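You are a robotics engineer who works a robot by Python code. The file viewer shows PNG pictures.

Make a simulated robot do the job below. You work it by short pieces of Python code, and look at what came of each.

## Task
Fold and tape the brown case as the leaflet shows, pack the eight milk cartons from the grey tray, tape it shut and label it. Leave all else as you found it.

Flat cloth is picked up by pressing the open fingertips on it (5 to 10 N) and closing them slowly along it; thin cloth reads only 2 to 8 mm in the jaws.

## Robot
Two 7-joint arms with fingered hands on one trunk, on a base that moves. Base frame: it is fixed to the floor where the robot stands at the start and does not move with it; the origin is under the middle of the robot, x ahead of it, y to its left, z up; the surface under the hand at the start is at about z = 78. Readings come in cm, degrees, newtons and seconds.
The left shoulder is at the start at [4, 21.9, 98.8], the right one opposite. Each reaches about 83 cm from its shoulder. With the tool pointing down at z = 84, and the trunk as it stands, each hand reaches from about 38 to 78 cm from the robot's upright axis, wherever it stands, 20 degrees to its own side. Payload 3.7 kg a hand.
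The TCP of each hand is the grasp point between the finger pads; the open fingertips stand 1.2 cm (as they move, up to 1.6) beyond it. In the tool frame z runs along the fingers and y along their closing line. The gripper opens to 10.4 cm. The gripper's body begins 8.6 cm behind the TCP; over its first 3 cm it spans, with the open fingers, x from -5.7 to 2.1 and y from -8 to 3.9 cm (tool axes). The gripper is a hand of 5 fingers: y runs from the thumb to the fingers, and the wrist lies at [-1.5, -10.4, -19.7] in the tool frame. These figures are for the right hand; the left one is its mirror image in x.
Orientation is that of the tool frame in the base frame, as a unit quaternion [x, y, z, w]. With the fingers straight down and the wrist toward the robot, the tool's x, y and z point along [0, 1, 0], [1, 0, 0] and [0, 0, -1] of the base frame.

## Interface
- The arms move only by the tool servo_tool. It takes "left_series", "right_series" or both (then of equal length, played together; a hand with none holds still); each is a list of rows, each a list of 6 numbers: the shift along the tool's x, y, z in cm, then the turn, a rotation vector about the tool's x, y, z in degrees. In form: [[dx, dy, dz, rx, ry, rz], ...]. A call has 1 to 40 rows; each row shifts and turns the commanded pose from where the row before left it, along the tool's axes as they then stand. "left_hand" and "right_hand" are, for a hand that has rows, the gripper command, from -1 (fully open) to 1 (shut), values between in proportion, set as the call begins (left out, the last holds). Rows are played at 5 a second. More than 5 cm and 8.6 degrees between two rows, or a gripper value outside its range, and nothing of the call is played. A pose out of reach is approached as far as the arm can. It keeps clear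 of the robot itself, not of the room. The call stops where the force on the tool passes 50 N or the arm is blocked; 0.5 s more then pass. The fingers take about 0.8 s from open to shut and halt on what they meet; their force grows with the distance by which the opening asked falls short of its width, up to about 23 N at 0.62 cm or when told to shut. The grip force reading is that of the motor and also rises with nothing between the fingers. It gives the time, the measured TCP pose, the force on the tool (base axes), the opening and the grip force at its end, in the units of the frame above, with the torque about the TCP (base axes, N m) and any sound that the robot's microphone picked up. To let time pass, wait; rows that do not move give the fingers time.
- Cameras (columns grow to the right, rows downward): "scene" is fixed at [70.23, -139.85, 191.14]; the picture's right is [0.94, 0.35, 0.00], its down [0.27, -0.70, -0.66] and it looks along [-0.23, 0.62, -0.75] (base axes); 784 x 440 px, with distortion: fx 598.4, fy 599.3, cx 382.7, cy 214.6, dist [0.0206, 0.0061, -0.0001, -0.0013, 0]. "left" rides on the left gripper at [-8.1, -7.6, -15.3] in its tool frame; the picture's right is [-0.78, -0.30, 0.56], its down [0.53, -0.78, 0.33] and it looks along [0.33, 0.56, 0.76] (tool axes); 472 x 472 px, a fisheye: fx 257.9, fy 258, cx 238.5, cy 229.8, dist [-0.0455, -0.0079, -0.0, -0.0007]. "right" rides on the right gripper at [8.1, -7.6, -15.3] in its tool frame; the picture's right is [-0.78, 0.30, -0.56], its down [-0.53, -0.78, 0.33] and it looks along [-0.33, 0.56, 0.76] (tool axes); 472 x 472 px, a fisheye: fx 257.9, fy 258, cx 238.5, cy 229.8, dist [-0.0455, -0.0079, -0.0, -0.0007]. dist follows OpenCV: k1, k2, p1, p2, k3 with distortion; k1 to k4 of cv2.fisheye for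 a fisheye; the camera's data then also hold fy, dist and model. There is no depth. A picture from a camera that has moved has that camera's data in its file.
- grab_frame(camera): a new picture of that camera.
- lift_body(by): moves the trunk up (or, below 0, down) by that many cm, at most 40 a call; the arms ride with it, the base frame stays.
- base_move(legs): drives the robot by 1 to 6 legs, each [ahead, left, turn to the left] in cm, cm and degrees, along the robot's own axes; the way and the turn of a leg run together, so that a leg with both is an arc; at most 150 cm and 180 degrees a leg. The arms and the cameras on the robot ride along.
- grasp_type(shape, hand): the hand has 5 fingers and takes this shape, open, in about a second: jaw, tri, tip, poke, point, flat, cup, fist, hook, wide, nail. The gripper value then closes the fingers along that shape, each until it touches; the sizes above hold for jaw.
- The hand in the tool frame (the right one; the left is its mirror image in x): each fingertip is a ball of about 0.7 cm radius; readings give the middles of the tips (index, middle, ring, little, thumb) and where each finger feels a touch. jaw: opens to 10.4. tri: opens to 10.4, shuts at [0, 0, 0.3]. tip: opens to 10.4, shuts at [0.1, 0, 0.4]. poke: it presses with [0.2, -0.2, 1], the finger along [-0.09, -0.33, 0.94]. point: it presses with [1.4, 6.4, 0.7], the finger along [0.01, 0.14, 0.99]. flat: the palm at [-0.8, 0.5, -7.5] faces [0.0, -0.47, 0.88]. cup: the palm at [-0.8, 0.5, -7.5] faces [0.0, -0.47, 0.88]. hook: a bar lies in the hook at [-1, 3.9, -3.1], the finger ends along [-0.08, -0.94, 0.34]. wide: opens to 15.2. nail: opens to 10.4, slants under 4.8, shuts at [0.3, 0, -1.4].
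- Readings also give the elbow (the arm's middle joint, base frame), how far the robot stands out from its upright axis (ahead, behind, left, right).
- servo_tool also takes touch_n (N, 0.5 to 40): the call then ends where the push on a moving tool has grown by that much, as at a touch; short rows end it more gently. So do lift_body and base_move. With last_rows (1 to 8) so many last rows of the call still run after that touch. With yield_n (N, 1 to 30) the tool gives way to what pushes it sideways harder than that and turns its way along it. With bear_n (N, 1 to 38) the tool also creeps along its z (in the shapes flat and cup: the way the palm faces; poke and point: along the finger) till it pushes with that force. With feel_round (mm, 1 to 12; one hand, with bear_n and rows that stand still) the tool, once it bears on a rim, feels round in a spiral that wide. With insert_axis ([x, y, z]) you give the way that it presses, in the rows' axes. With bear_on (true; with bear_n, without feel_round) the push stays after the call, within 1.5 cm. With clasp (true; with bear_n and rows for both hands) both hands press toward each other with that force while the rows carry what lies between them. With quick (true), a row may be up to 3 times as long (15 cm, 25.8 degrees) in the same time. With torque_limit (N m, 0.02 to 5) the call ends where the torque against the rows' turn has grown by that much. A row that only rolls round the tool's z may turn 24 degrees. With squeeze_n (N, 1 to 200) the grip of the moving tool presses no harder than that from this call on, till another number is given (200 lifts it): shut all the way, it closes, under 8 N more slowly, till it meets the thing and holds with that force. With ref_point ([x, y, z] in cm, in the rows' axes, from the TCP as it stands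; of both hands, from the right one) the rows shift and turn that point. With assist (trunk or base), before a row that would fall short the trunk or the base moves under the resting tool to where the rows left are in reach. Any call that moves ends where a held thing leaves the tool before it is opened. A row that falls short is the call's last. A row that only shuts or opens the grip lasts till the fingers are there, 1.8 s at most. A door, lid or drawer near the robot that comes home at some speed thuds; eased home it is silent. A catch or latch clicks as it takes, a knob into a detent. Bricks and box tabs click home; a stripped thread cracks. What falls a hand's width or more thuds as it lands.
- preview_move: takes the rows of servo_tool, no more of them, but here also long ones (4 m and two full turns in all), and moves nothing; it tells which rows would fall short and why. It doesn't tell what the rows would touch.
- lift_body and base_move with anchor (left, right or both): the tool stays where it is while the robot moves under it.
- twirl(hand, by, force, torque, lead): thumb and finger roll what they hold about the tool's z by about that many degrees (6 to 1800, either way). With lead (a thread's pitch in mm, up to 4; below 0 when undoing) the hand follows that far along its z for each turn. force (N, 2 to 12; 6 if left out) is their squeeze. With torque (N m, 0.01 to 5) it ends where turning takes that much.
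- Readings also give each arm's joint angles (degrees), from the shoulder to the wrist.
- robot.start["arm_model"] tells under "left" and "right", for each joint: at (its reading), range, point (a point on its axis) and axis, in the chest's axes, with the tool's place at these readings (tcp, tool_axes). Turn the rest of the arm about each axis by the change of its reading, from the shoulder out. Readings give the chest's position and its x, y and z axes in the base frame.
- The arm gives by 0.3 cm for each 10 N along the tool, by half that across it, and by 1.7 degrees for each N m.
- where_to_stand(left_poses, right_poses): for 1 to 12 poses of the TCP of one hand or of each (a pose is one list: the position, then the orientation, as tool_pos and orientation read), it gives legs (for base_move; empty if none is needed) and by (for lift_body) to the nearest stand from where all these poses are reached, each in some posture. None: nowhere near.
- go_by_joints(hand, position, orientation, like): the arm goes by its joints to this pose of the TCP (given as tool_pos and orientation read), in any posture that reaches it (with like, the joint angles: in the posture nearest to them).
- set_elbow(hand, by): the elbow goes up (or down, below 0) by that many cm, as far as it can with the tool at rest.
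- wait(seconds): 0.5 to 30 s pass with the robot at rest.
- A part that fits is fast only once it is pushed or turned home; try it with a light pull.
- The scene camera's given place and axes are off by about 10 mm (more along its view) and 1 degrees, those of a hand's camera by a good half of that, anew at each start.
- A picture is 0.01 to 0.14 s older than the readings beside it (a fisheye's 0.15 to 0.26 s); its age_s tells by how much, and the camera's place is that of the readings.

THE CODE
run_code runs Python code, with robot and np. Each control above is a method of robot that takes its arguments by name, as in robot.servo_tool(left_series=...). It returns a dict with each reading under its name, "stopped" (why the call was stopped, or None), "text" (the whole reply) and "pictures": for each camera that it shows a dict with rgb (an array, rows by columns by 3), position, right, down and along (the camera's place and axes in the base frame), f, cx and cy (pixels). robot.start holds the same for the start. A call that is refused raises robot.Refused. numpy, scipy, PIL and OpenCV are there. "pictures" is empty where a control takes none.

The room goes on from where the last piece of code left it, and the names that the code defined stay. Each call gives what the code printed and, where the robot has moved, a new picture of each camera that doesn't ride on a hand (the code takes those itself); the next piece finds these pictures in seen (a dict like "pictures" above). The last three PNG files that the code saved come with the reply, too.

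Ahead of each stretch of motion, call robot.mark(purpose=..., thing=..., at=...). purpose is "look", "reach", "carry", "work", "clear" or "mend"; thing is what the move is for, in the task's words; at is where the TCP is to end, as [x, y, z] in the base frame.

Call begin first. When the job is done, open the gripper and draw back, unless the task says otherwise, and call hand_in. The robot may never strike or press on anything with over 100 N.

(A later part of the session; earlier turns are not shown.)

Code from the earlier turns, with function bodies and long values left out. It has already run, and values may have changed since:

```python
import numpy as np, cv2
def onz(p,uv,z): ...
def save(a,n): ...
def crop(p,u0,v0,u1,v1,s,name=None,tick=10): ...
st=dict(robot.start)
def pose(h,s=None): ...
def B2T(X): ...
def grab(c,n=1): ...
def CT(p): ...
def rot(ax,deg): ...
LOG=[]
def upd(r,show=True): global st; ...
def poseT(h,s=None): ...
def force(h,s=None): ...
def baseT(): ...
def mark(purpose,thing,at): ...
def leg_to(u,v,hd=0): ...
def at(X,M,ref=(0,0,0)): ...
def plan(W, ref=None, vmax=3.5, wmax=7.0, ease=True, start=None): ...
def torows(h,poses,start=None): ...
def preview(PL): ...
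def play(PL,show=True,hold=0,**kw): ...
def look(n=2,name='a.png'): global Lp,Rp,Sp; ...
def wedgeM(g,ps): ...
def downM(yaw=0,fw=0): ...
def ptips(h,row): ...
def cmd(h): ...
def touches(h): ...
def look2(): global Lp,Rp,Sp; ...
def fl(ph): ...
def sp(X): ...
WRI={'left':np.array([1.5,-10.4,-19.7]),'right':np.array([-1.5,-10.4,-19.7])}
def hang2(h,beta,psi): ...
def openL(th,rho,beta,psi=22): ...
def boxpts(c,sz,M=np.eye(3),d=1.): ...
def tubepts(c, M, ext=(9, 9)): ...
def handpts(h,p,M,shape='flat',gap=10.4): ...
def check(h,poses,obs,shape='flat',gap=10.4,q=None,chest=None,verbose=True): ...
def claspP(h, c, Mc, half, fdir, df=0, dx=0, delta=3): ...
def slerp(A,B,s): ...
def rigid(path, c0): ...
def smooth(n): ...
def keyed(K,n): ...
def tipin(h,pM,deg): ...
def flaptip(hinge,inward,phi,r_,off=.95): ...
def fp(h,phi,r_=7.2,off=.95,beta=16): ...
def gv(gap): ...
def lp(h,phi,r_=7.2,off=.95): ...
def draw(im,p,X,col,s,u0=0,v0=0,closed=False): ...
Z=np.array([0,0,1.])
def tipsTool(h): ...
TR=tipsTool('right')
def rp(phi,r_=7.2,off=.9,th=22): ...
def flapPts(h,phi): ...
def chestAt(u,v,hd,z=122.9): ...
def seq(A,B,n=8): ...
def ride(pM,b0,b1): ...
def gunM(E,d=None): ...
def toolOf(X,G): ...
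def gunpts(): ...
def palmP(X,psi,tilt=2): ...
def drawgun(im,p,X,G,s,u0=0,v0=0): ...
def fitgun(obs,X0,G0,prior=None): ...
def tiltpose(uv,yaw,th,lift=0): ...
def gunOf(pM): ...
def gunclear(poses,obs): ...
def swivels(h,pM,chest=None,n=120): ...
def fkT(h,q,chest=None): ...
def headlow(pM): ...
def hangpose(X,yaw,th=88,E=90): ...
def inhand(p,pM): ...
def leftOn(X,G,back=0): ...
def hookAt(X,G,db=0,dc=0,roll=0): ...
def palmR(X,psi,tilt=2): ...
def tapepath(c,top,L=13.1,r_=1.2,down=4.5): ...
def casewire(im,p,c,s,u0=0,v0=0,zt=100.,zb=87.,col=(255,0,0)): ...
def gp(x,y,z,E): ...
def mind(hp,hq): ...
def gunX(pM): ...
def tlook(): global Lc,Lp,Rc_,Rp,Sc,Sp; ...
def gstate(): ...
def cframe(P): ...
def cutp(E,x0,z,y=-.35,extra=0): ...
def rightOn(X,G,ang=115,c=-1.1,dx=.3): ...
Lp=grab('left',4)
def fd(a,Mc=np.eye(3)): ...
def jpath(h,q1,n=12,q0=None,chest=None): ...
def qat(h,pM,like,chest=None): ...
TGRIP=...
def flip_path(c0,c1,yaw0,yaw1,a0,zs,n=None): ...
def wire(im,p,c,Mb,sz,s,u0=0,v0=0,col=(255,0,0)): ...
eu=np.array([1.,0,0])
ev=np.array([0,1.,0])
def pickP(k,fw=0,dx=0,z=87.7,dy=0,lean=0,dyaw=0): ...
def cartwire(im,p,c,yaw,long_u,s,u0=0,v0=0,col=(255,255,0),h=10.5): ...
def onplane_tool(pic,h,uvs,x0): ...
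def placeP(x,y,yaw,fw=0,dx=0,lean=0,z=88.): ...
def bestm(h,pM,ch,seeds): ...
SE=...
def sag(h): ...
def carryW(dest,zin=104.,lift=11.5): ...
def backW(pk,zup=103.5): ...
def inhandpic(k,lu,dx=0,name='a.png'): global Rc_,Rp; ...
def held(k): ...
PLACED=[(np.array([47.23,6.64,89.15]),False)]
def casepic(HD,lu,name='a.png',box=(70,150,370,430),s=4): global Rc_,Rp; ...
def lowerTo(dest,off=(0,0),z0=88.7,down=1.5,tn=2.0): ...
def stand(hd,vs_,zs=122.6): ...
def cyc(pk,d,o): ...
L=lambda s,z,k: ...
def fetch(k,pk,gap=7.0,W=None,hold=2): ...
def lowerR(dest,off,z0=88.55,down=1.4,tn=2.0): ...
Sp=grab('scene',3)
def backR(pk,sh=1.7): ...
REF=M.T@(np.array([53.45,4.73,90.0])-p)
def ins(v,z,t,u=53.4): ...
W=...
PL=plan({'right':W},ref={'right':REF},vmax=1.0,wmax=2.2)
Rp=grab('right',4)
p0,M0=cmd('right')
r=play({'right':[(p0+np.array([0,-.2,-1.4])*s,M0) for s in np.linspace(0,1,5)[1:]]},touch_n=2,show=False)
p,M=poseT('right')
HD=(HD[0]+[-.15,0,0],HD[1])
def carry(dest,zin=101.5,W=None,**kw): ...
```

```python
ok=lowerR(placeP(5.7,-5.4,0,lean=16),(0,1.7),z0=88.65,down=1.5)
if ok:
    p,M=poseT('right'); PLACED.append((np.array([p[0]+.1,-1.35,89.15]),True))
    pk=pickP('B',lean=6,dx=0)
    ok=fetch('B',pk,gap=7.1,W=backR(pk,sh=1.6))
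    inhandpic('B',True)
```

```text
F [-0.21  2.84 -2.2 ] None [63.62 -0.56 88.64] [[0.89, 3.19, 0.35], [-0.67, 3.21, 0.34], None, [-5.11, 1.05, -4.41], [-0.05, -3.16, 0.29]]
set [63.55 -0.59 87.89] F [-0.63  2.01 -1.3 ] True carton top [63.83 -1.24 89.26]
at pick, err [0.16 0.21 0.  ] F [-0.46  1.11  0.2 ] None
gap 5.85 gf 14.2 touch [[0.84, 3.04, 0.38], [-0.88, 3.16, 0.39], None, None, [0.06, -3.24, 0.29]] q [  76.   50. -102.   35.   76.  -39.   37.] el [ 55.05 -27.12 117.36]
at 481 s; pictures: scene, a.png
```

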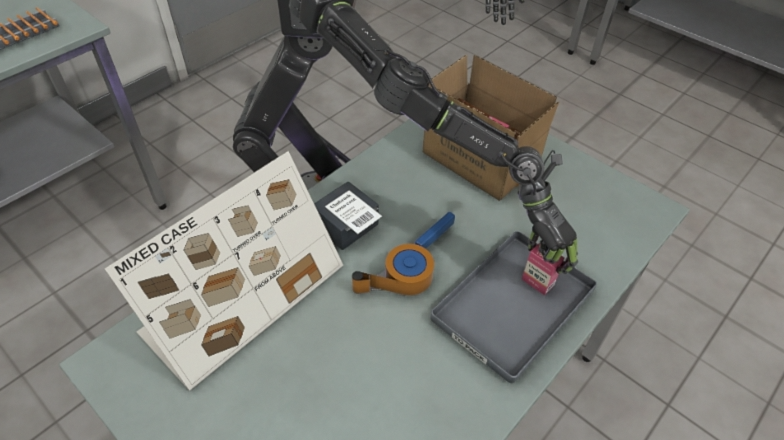

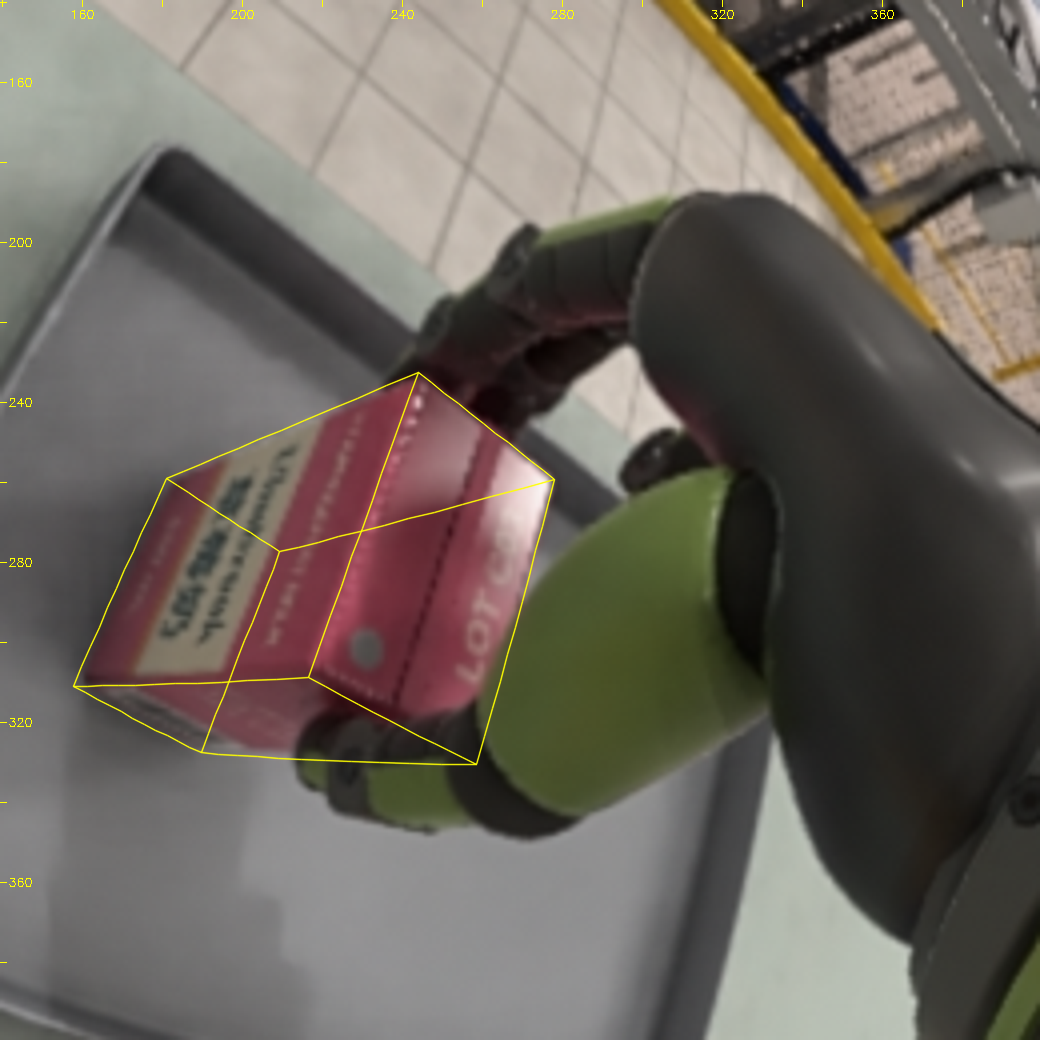

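```python
HD=held('B'); print(HD[0])
carry(placeP(5.75,-1.55,0,lean=6),zin=99.6,squeeze_n=20)
casepic(HD,True,box=(60,170,330,400),s=5)
im=np.clip((Rp['rgb'].astype(float)/255)**.6*255*1.2,0,255).astype(np.uint8); save(crop(im,110,210,250,370,8),'b.png')
```

```text
[-0.3  -0.12 -1.05]
None [63.53  3.21 99.72] F [-0.98 -0.52 -3.1 ] [[0.92, 3.1, 0.41], [-0.85, 3.12, 0.38], None, None, [-0.07, -3.22, 0.34]] [  96.   47. -105.  110.   54.  -91.  101.] [ 55.72 -25.19 125.63]
carton top at [ 63.41   3.02 100.8 ]
at 486 s; pictures: scene, a.png, b.png
```

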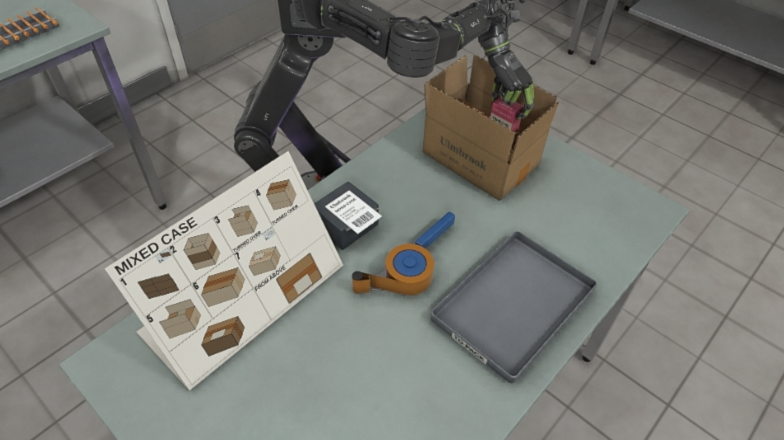

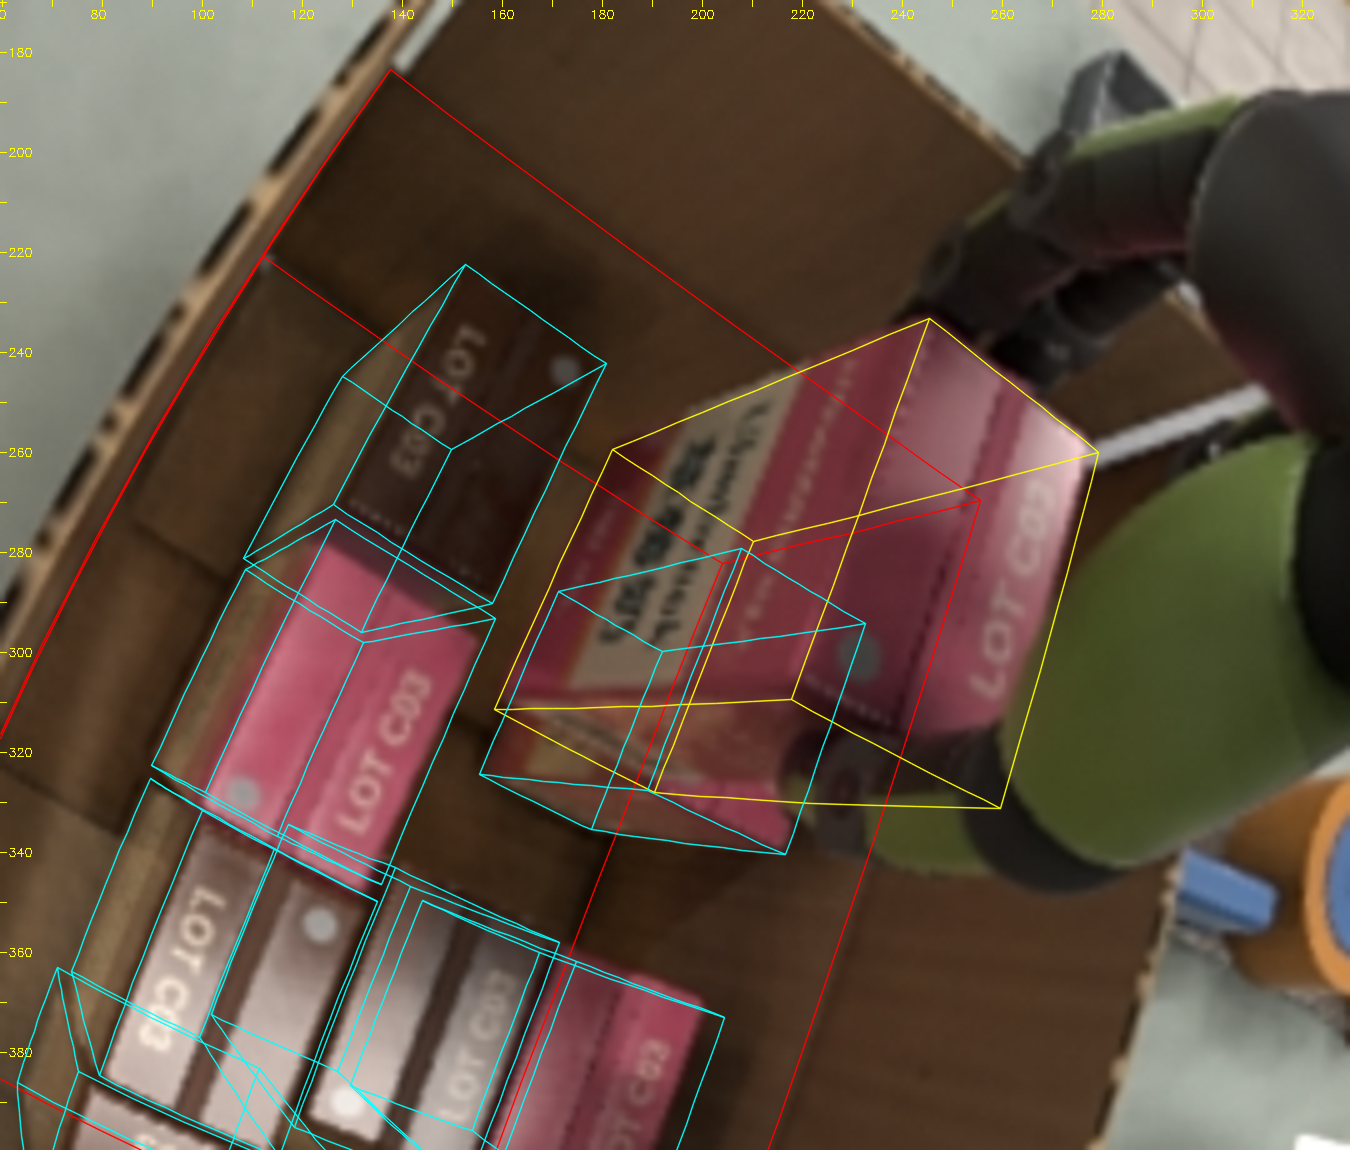

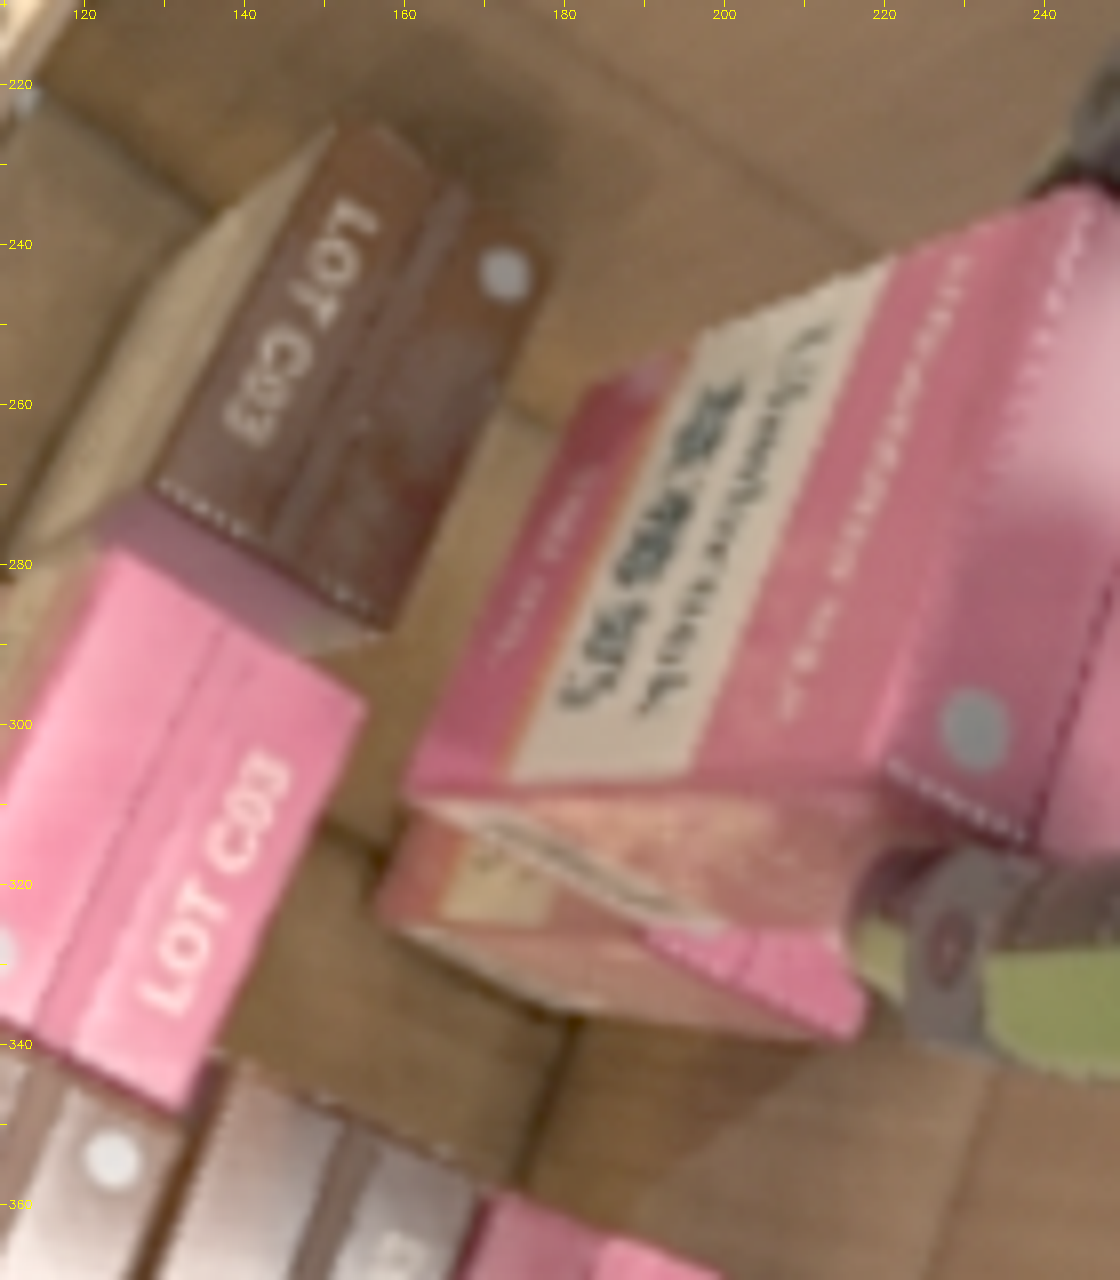

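```python
ok=lowerTo(placeP(5.75,-1.48,0,lean=6),off=(0,0),z0=88.75,down=1.5)
Rp=grab('right',4); Rc_=CT(Rp); save(crop(np.clip((Rp['rgb']/255.)**.7*280,0,255).astype(np.uint8),0,60,400,472,3),'a.png')
print(cmd('left'),st['left_shape'],baseT())
```

```text
F [ 0.93 -0.15 -2.1 ] None [63.57  3.33 88.86]
set [63.58  3.25 88.02] F [-0.12 -0.48 -2.4 ] True carton top [63.46  3.06 89.1 ]
(array([ 41.07,  32.77, 107.67]), array([[-0.78,  0.  ,  0.63],
       [-0.6 ,  0.26, -0.75],
       [-0.16, -0.97, -0.2 ]])) flat [ 7.78 -6.4  37.3 ]
at 488 s; pictures: scene, a.png
```

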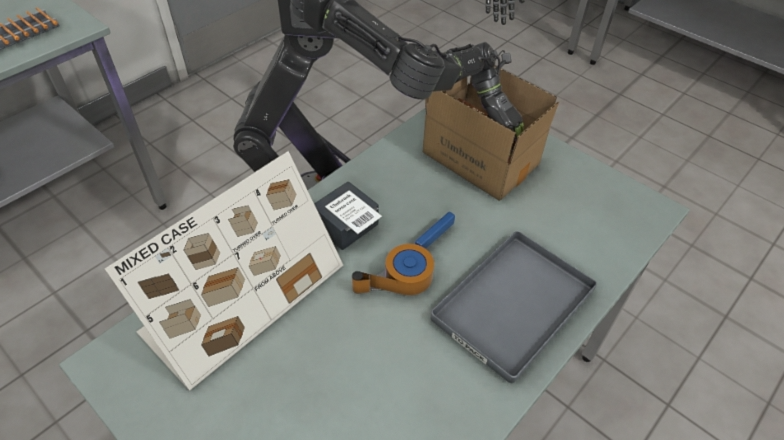

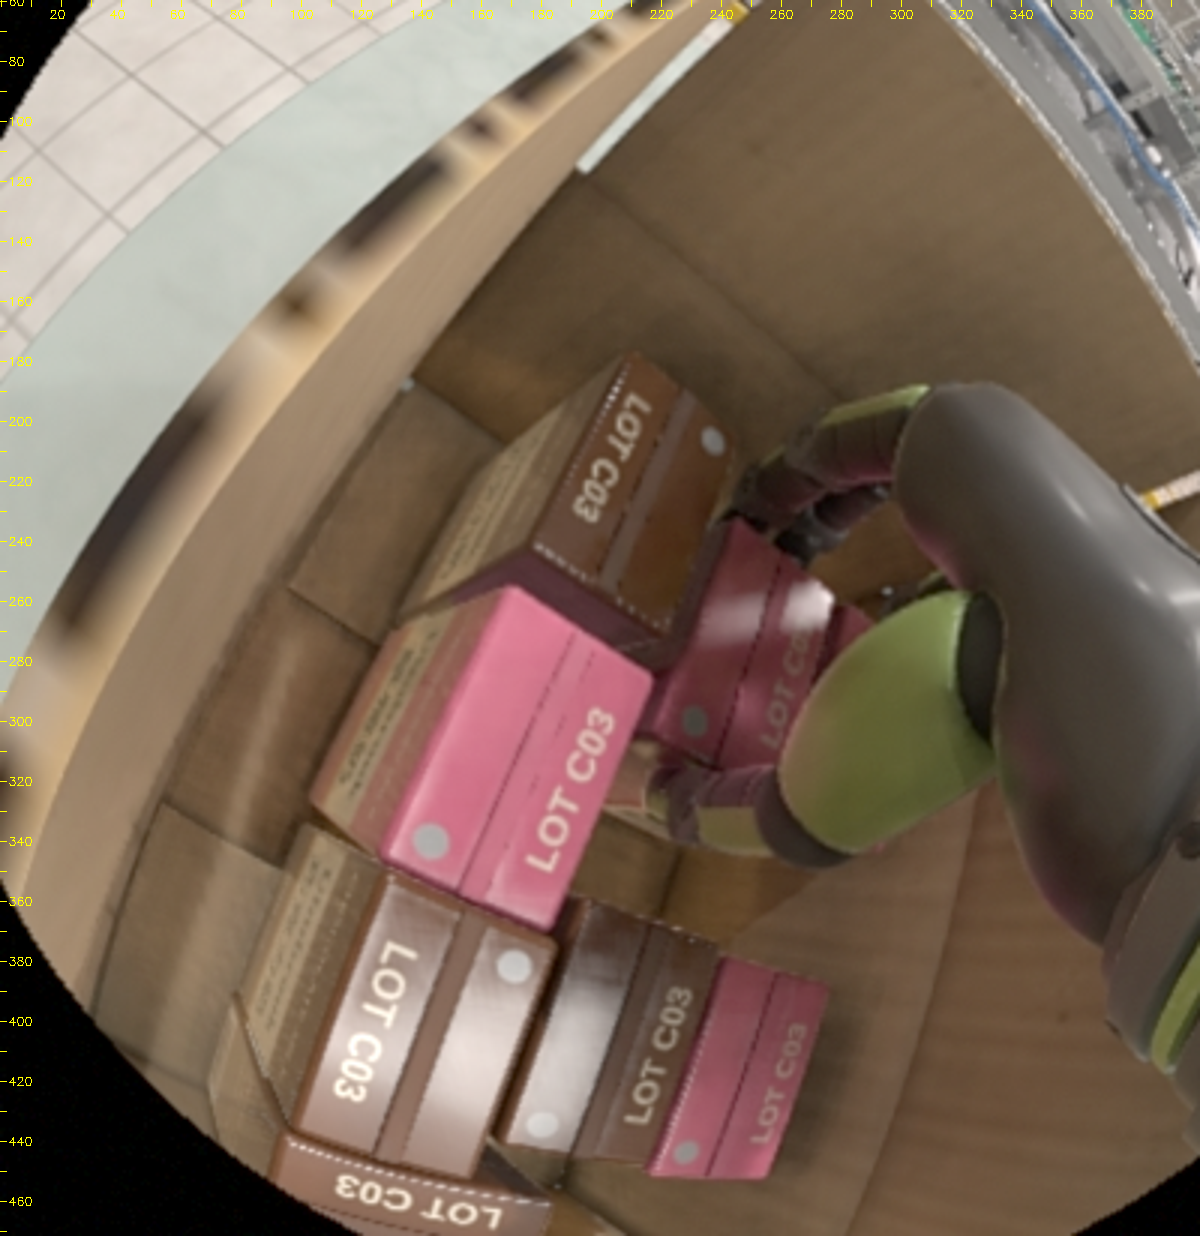

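```python
print(TR)
def toolTips(L,h='right'):
    p,M=pose(h,L); return (np.array(L[h+'_fingertips'])-p)@M
seen_g=set()
for L_ in LOG:
    if L_.get('right_shape')=='wide':
        g_=round(L_['right_finger_gap'])
        if g_ not in seen_g:
            seen_g.add(g_); print(L_['right_finger_gap'],toolTips(L_).round(1).tolist())
```

```text
[[ 0.53  8.26 -1.46]
 [-1.07  8.39 -1.4 ]
 [-2.68  8.25 -1.75]
 [-4.69  7.79 -3.86]
 [-0.01 -8.31 -1.54]]
14.69 [[-3.5, -65.0, 106.9], [-4.4, -66.6, 106.7], [-5.0, -68.0, 107.0], [-6.7, -69.5, 108.6], [-18.3, -58.7, 106.2]]
12.75 [[-113.3, -72.8, 21.0], [-113.0, -74.5, 20.5], [-113.4, -76.0, 19.7], [-115.2, -77.4, 18.0], [-113.4, -64.9, 7.5]]
13.56 [[-110.8, -74.6, 12.1], [-110.5, -76.1, 11.4], [-110.7, -77.6, 10.7], [-112.6, -79.1, 9.5], [-111.5, -68.0, -1.3]]
10.02 [[-110.3, -73.5, 11.2], [-109.7, -74.9, 10.4], [-110.0, -76.2, 9.1], [-111.5, -77.6, 8.1], [-110.7, -68.4, 0.4]]
at 488 s; pictures: none, as the robot has not moved
```

```python
CB=np.array([57.8,4.7,78.]); top=np.array([57.8,4.7,91.35])
HL={'left':np.array([57.8,13.85,91.1]),'right':np.array([57.8,-4.45,91.1])}
HN=np.array([44.9,2.1,90.85]); HF=np.array([70.7,2.1,90.85])
TH_=np.array([0,-7.2,-.5]); FI_=np.array([0,7.2,-.45])
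def nearP(phi,r_=7.,fw=0,off=.9): return at(flaptip(HN,eu,phi,r_,off),downM(0,fw),TH_)
def farP(phi,r_=7.,fw=0,off=.9): return at(flaptip(HF,-eu,phi,r_,off),downM(0,fw),FI_)
def leftP(phi,r_=7.,tilt=18,x=-5.5,off=.9,psi=25): return palmP(flaptip(HL['left']+x*eu,-ev,phi,r_,off),psi,tilt)
def rightP(phi,r_=7.,x=5.5,off=.9,th=25): return at(flaptip(HL['right']+x*eu,ev,phi,r_,off),rot([1,0,0],th)@downM(0),(.4,0,.4))
GOFF=(np.array([10.48,5.85,-1.0])+rot(Z,25)@np.array([.3,0,0]),rot(Z,25))
RS={'near0':nearP(-10,fw=-8),'near90':nearP(95,5.5),'far0':farP(-5,fw=-12),'hold':(np.array([57.4,2.1,90.7]),downM(0)),'r0':rightP(-15),'r90':rightP(90,6.5),'gun':TGRIP,'t0':gp(14.3,0,-5,83),'t1':gp(13.05,0,1,80),'tm':gp(0,0,1,66),'t2':gp(-13,0,1,42),'t3':gp(-13.9,0,-6.2,34),'cut':gp(-14.5,0,-6.2,56)}
LS={'l0':leftP(-5),'l90':leftP(90,6.5),'lhold':palmP(top+[-5.5,-4.5,.7],25,3),'lside':palmP(top+[-5.5,4.7,.7],25,9)}
SE2=SE+[[60,50,-60,100,50,-50,70],[30,50,-40,110,20,10,120],[30,50,-40,110,100,-20,40],[20,40,-30,100,-60,20,-140]]
SEL=[[60,50,-60,100,100,-60,120],[40,50,-50,100,60,-30,60],[30,40,-40,110,90,-30,20],[50,60,-60,110,120,20,-30]]
for u_,vb,hd,zs in((4,0,12,116),(4,0,12,122.5),(6,2,15,118),(7.5,0,12,120)):
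    ch=chestAt(u_+.55,vb,hd,zs); sr=ch[0]+ch[1]@np.array([3.96,-21.72,0]); sl=ch[0]+ch[1]@np.array([3.96,21.72,0]); print((u_,vb,hd,zs),sr,sl)
    print({k:(int(bestm('right',v,ch,SE2)[0]),int(np.linalg.norm(v[0]+v[1]@WRI['right']-sr))) for k,v in RS.items()})
    print({k:(int(bestm('left',v,ch,SEL)[0]),int(np.linalg.norm(v[0]+v[1]@WRI['left']-sl))) for k,v in LS.items()})
for k in('t0','t1','tm','t2','t3','cut'): print(k,RS[k][0],RS[k][0]+RS[k][1]@WRI['right'])
```

```text
(4, 0, 12, 116) [ 12.94 -20.42 116.  ] [  3.91  22.07 116.  ]
{'near0': (28, 36), 'near90': (33, 40), 'far0': (36, 50), 'hold': (33, 40), 'r0': (38, 40), 'r90': (43, 42), 'gun': (59, 50), 't0': (48, 56), 't1': (55, 52), 'tm': (33, 37), 't2': (6, 26), 't3': (19, 31), 'cut': (13, 29)}
{'l0': (42, 41), 'l90': (39, 40), 'lhold': (41, 41), 'lside': (42, 41)}
(4, 0, 12, 122.5) [ 12.94 -20.42 122.5 ] [  3.91  22.07 122.5 ]
{'near0': (29, 36), 'near90': (37, 42), 'far0': (39, 50), 'hold': (37, 41), 'r0': (39, 40), 'r90': (47, 43), 'gun': (64, 53), 't0': (40, 58), 't1': (51, 54), 'tm': (39, 40), 't2': (17, 30), 't3': (32, 37), 'cut': (25, 34)}
{'l0': (45, 42), 'l90': (45, 42), 'lhold': (49, 44), 'lside': (49, 44)}
(6, 2, 15, 118) [ 16.   -17.95 118.  ] [  4.75  24.   118.  ]
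{'near0': (19, 32), 'near90': (31, 37), 'far0': (34, 46), 'hold': (30, 36), 'r0': (30, 37), 'r90': (35, 39), 'gun': (64, 49), 't0': (53, 53), 't1': (61, 50), 'tm': (27, 35), 't2': (5, 25), 't3': (19, 31), 'cut': (12, 28)}
{'l0': (39, 40), 'l90': (38, 40), 'lhold': (41, 41), 'lside': (41, 41)}
(7.5, 0, 12, 120) [ 16.44 -20.42 120.  ] [  7.41  22.07 120.  ]
{'near0': (22, 33), 'near90': (31, 38), 'far0': (34, 47), 'hold': (31, 38), 'r0': (30, 36), 'r90': (37, 39), 'gun': (63, 49), 't0': (50, 54), 't1': (59, 50), 'tm': (29, 36), 't2': (8, 26), 't3': (23, 33), 'cut': (16, 30)}
{'l0': (35, 39), 'l90': (34, 38), 'lhold': (38, 39), 'lside': (38, 40)}
t0 [76.72  3.7  97.75] [ 66.37 -16.    99.54]
t1 [ 74.87   3.7  103.98] [ 64.44 -16.   105.22]
tm [ 58.89   3.7  104.6 ] [ 48.46 -16.   103.29]
t2 [ 40.81   3.7  103.99] [ 31.82 -16.    98.54]
t3 [38.33  3.7  96.12] [ 30.19 -16.    89.48]
cut [42.24  3.7  97.41] [ 32.21 -16.    94.3 ]
at 488 s; pictures: none, as the robot has not moved
```

```python
p0,M0=cmd('right'); Ml=rot([-1,0,0],14)@downM(0); TM_=np.array([-.9,0,.4])
def openP(phi,r_,M=Ml,u=62.): return at(flaptip(np.array([u,-4.3,91.1]),-ev,phi,r_,.85),M,TM_)
W=[(p0+[0,0,2.5],M0),(p0+[-.5,-.5,7],slerp(M0,Ml,.5)),openP(-9,6.3),openP(15,6.6),openP(35,7),openP(51,7.2),openP(38,8.2),(np.array([60,-4.,101.]),slerp(Ml,downM(0),.4)),(np.array([57,0,105.]),downM(0))]
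PL=plan({'right':W},vmax=2.4,wmax=5); PL['right']=[cmd('right')]*2+PL['right']
r=robot.preview_move(right_series=torows('right',PL['right'])); print(len(PL['right']),r['text'][:40])
mark('work','right long flap of the case',openP(51,7.2)[0])
play(PL,right_hand=gv(7.1))
look(3); Sc,Rc_,Lc=CT(Sp),CT(Rp),CT(Lp)
```

```text
18 every row is in reach
right fingertips a
t 493.6 stopped: None
  left p [ 41.02  32.72 107.54] y [ 0.    0.26 -0.97] z [ 0.62 -0.76 -0.2 ] F [-0.95  0.47 -0.2 ] T [ 0.01 -0.03 -0.01] gap 9.6 gf 0.0 q [ 67  52 -61  98 104 -69 126] el [ -1.  44. 116.]
  right p [ 57.03   0.02 105.09] y [ 1. -0. -0.] z [-0.  0. -1.] F [-0.41 -0.82 -0.3 ] T [0.01 0.04 0.03] gap 7.14 gf 0.2 q [ 102   56 -100  129   61  -99  109] el [ 55. -30. 127.]
  | right joints allow a turn about the tool's z of: [70.0, -260.0]
  | stops so far: 1
at 494 s; pictures: scene, a.png
```

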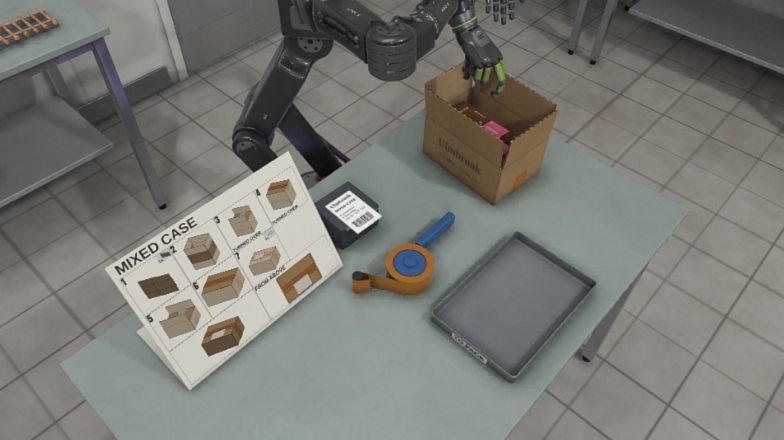

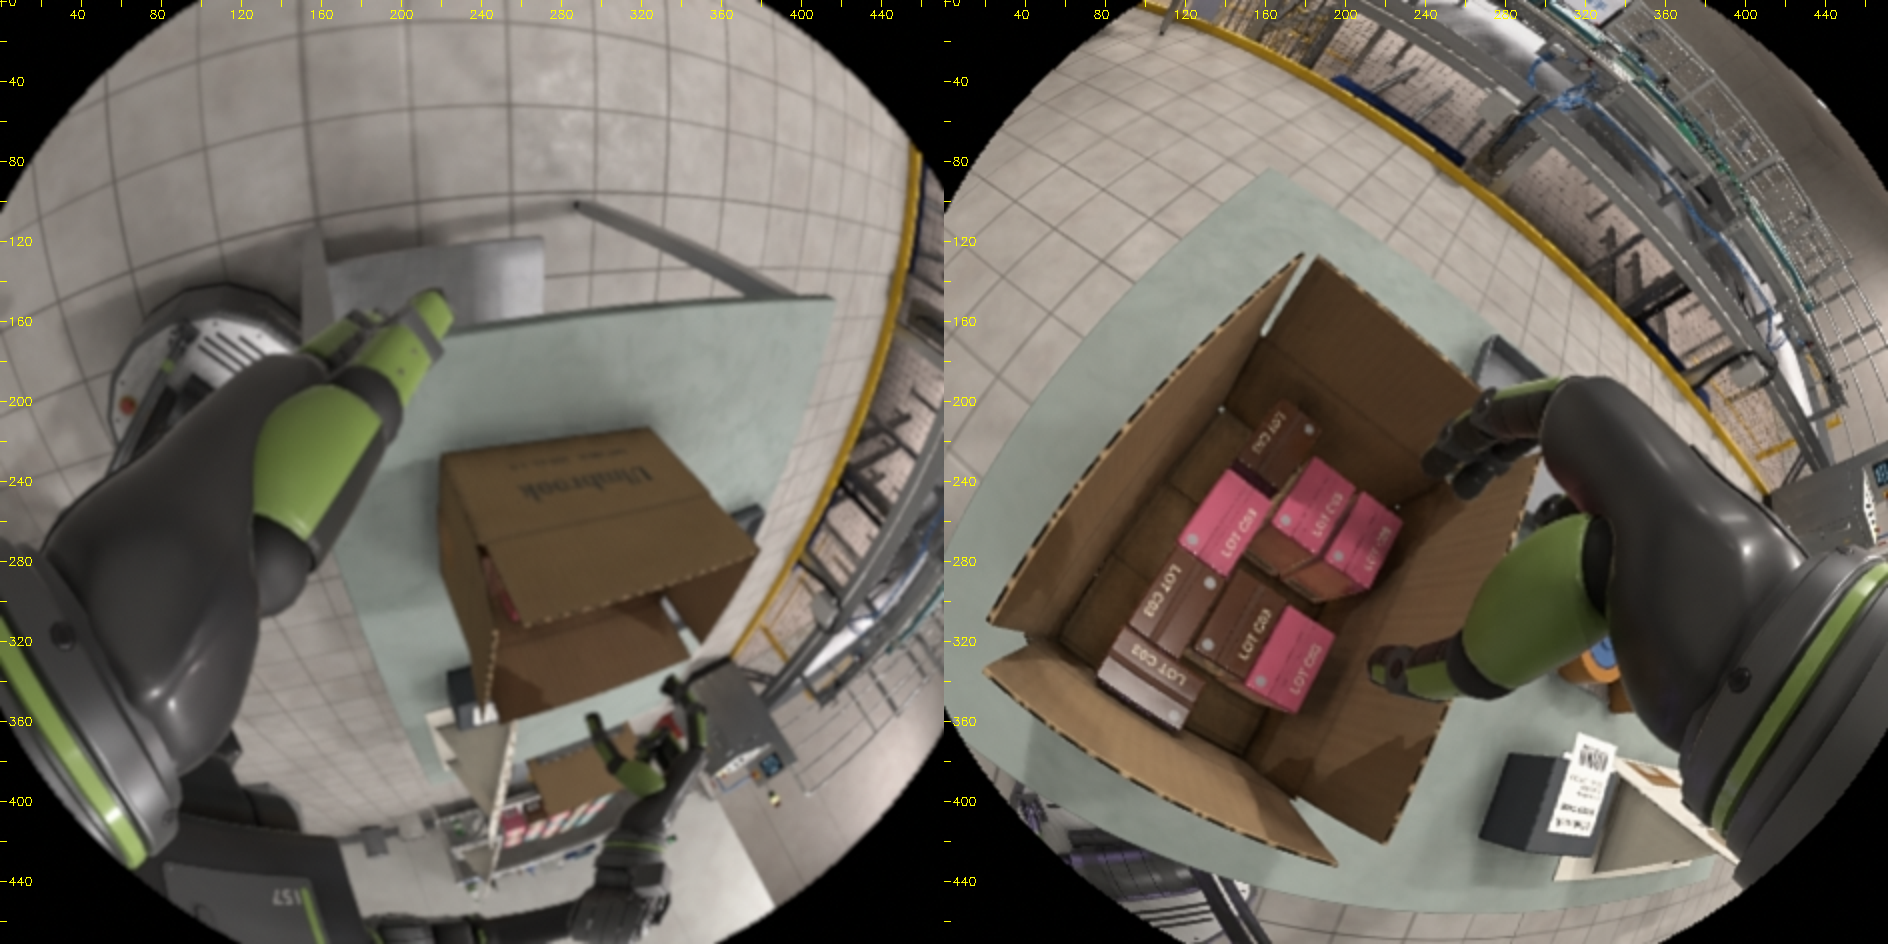

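```python
print('hinge',onz(Rc_,[(161,167),(42,317),(178,398)],91.0))
print('tips',onz(Rc_,[(179,127),(22,311),(187,128),(20,335),(197,432),(220,421)],100))
print('floor',onz(Rc_,[(139,204),(227,254),(56,320),(151,377)],78.6))
print('L',onz(Lc,[(220.5,226.5),(325,214)],78),onz(Lc,[(241,272),(354,249)],91.1),onz(Lc,[(262,313),(379,275),(250,361),(346,329),(351,321)],100))
print('S',onz(Sc,[(494.5,204.5),(421,153),(538,172)],78))
```

```text
hinge [[72.61 10.59 91.  ]
 [46.64 13.83 91.  ]
 [45.19 -4.66 91.  ]]
tips [[ 72.1   11.29 100.  ]
 [ 46.78  14.08 100.  ]
 [ 72.75  10.45 100.  ]
 [ 44.87  13.48 100.  ]
 [ 43.48  -3.6  100.  ]
 [ 45.2   -5.51 100.  ]]
floor [[72.23 10.77 78.6 ]
 [73.39 -9.18 78.6 ]
 [46.52 13.6  78.6 ]
 [45.5  -4.29 78.6 ]]
L [[46.65 13.38 78.  ]
 [72.97 10.21 78.  ]] [[46.73 13.25 91.1 ]
 [72.43 10.   91.1 ]] [[ 47.08  13.16 100.  ]
 [ 72.41  10.7  100.  ]
 [ 45.36  -5.75 100.  ]
 [ 71.32  -9.88 100.  ]
 [ 71.36  -5.88 100.  ]]
S [[70.72 -6.45 78.  ]
 [44.81 -4.87 78.  ]
 [72.17 11.12 78.  ]]
at 494 s; pictures: none, as the robot has not moved
```

```python
mark('reach','short flaps of the case',[51,1,98])
upd(robot.base_move(legs=[leg_to(4.5,0.5,9)],anchor='right'),False)
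upd(robot.grasp_type(shape='wide',hand='right'))
print(baseT(),tipsTool('right'))
look(5); Sc,Rc_,Lc=CT(Sp),CT(Rp),CT(Lp)
save(np.hstack([crop(Lp,130,90,430,390,3),crop(Rp,0,110,300,450,3)[:900]]),'b.png'); save(crop(Rp,0,100,330,450,4),'c.png')
```

```text
t 498.9 stopped: None
  left p [ 52.33  19.56 107.66] y [ 0.12  0.23 -0.97] z [ 0.2  -0.96 -0.2 ] F [ 0.21 -0.24  0.4 ] T [ 0.02 -0.01  0.  ] gap 9.6 gf 0.2 q [ 68  52 -61  99 104 -69 127] el [ 20.  50. 116.]
  right p [ 56.93   0.36 104.91] y [1. 0. 0.] z [ 0. -0. -1.] F [ 0.8 -0.1  0.1] T [-0.01 -0.    0.02] gap 15.05 gf 0.0 q [ 99  30 -98 107  60 -83  89] el [ 42. -30. 127.]
  | stops so far: 1
[4.35 0.71 9.3 ] [[ 0.66  8.1  -1.37]
 [-1.05  7.87 -1.04]
 [-2.92  7.85 -1.37]
 [-4.65  6.89 -2.96]
 [-0.13 -8.27 -1.46]]
at 499 s; pictures: scene, a.png, b.png, c.png
```

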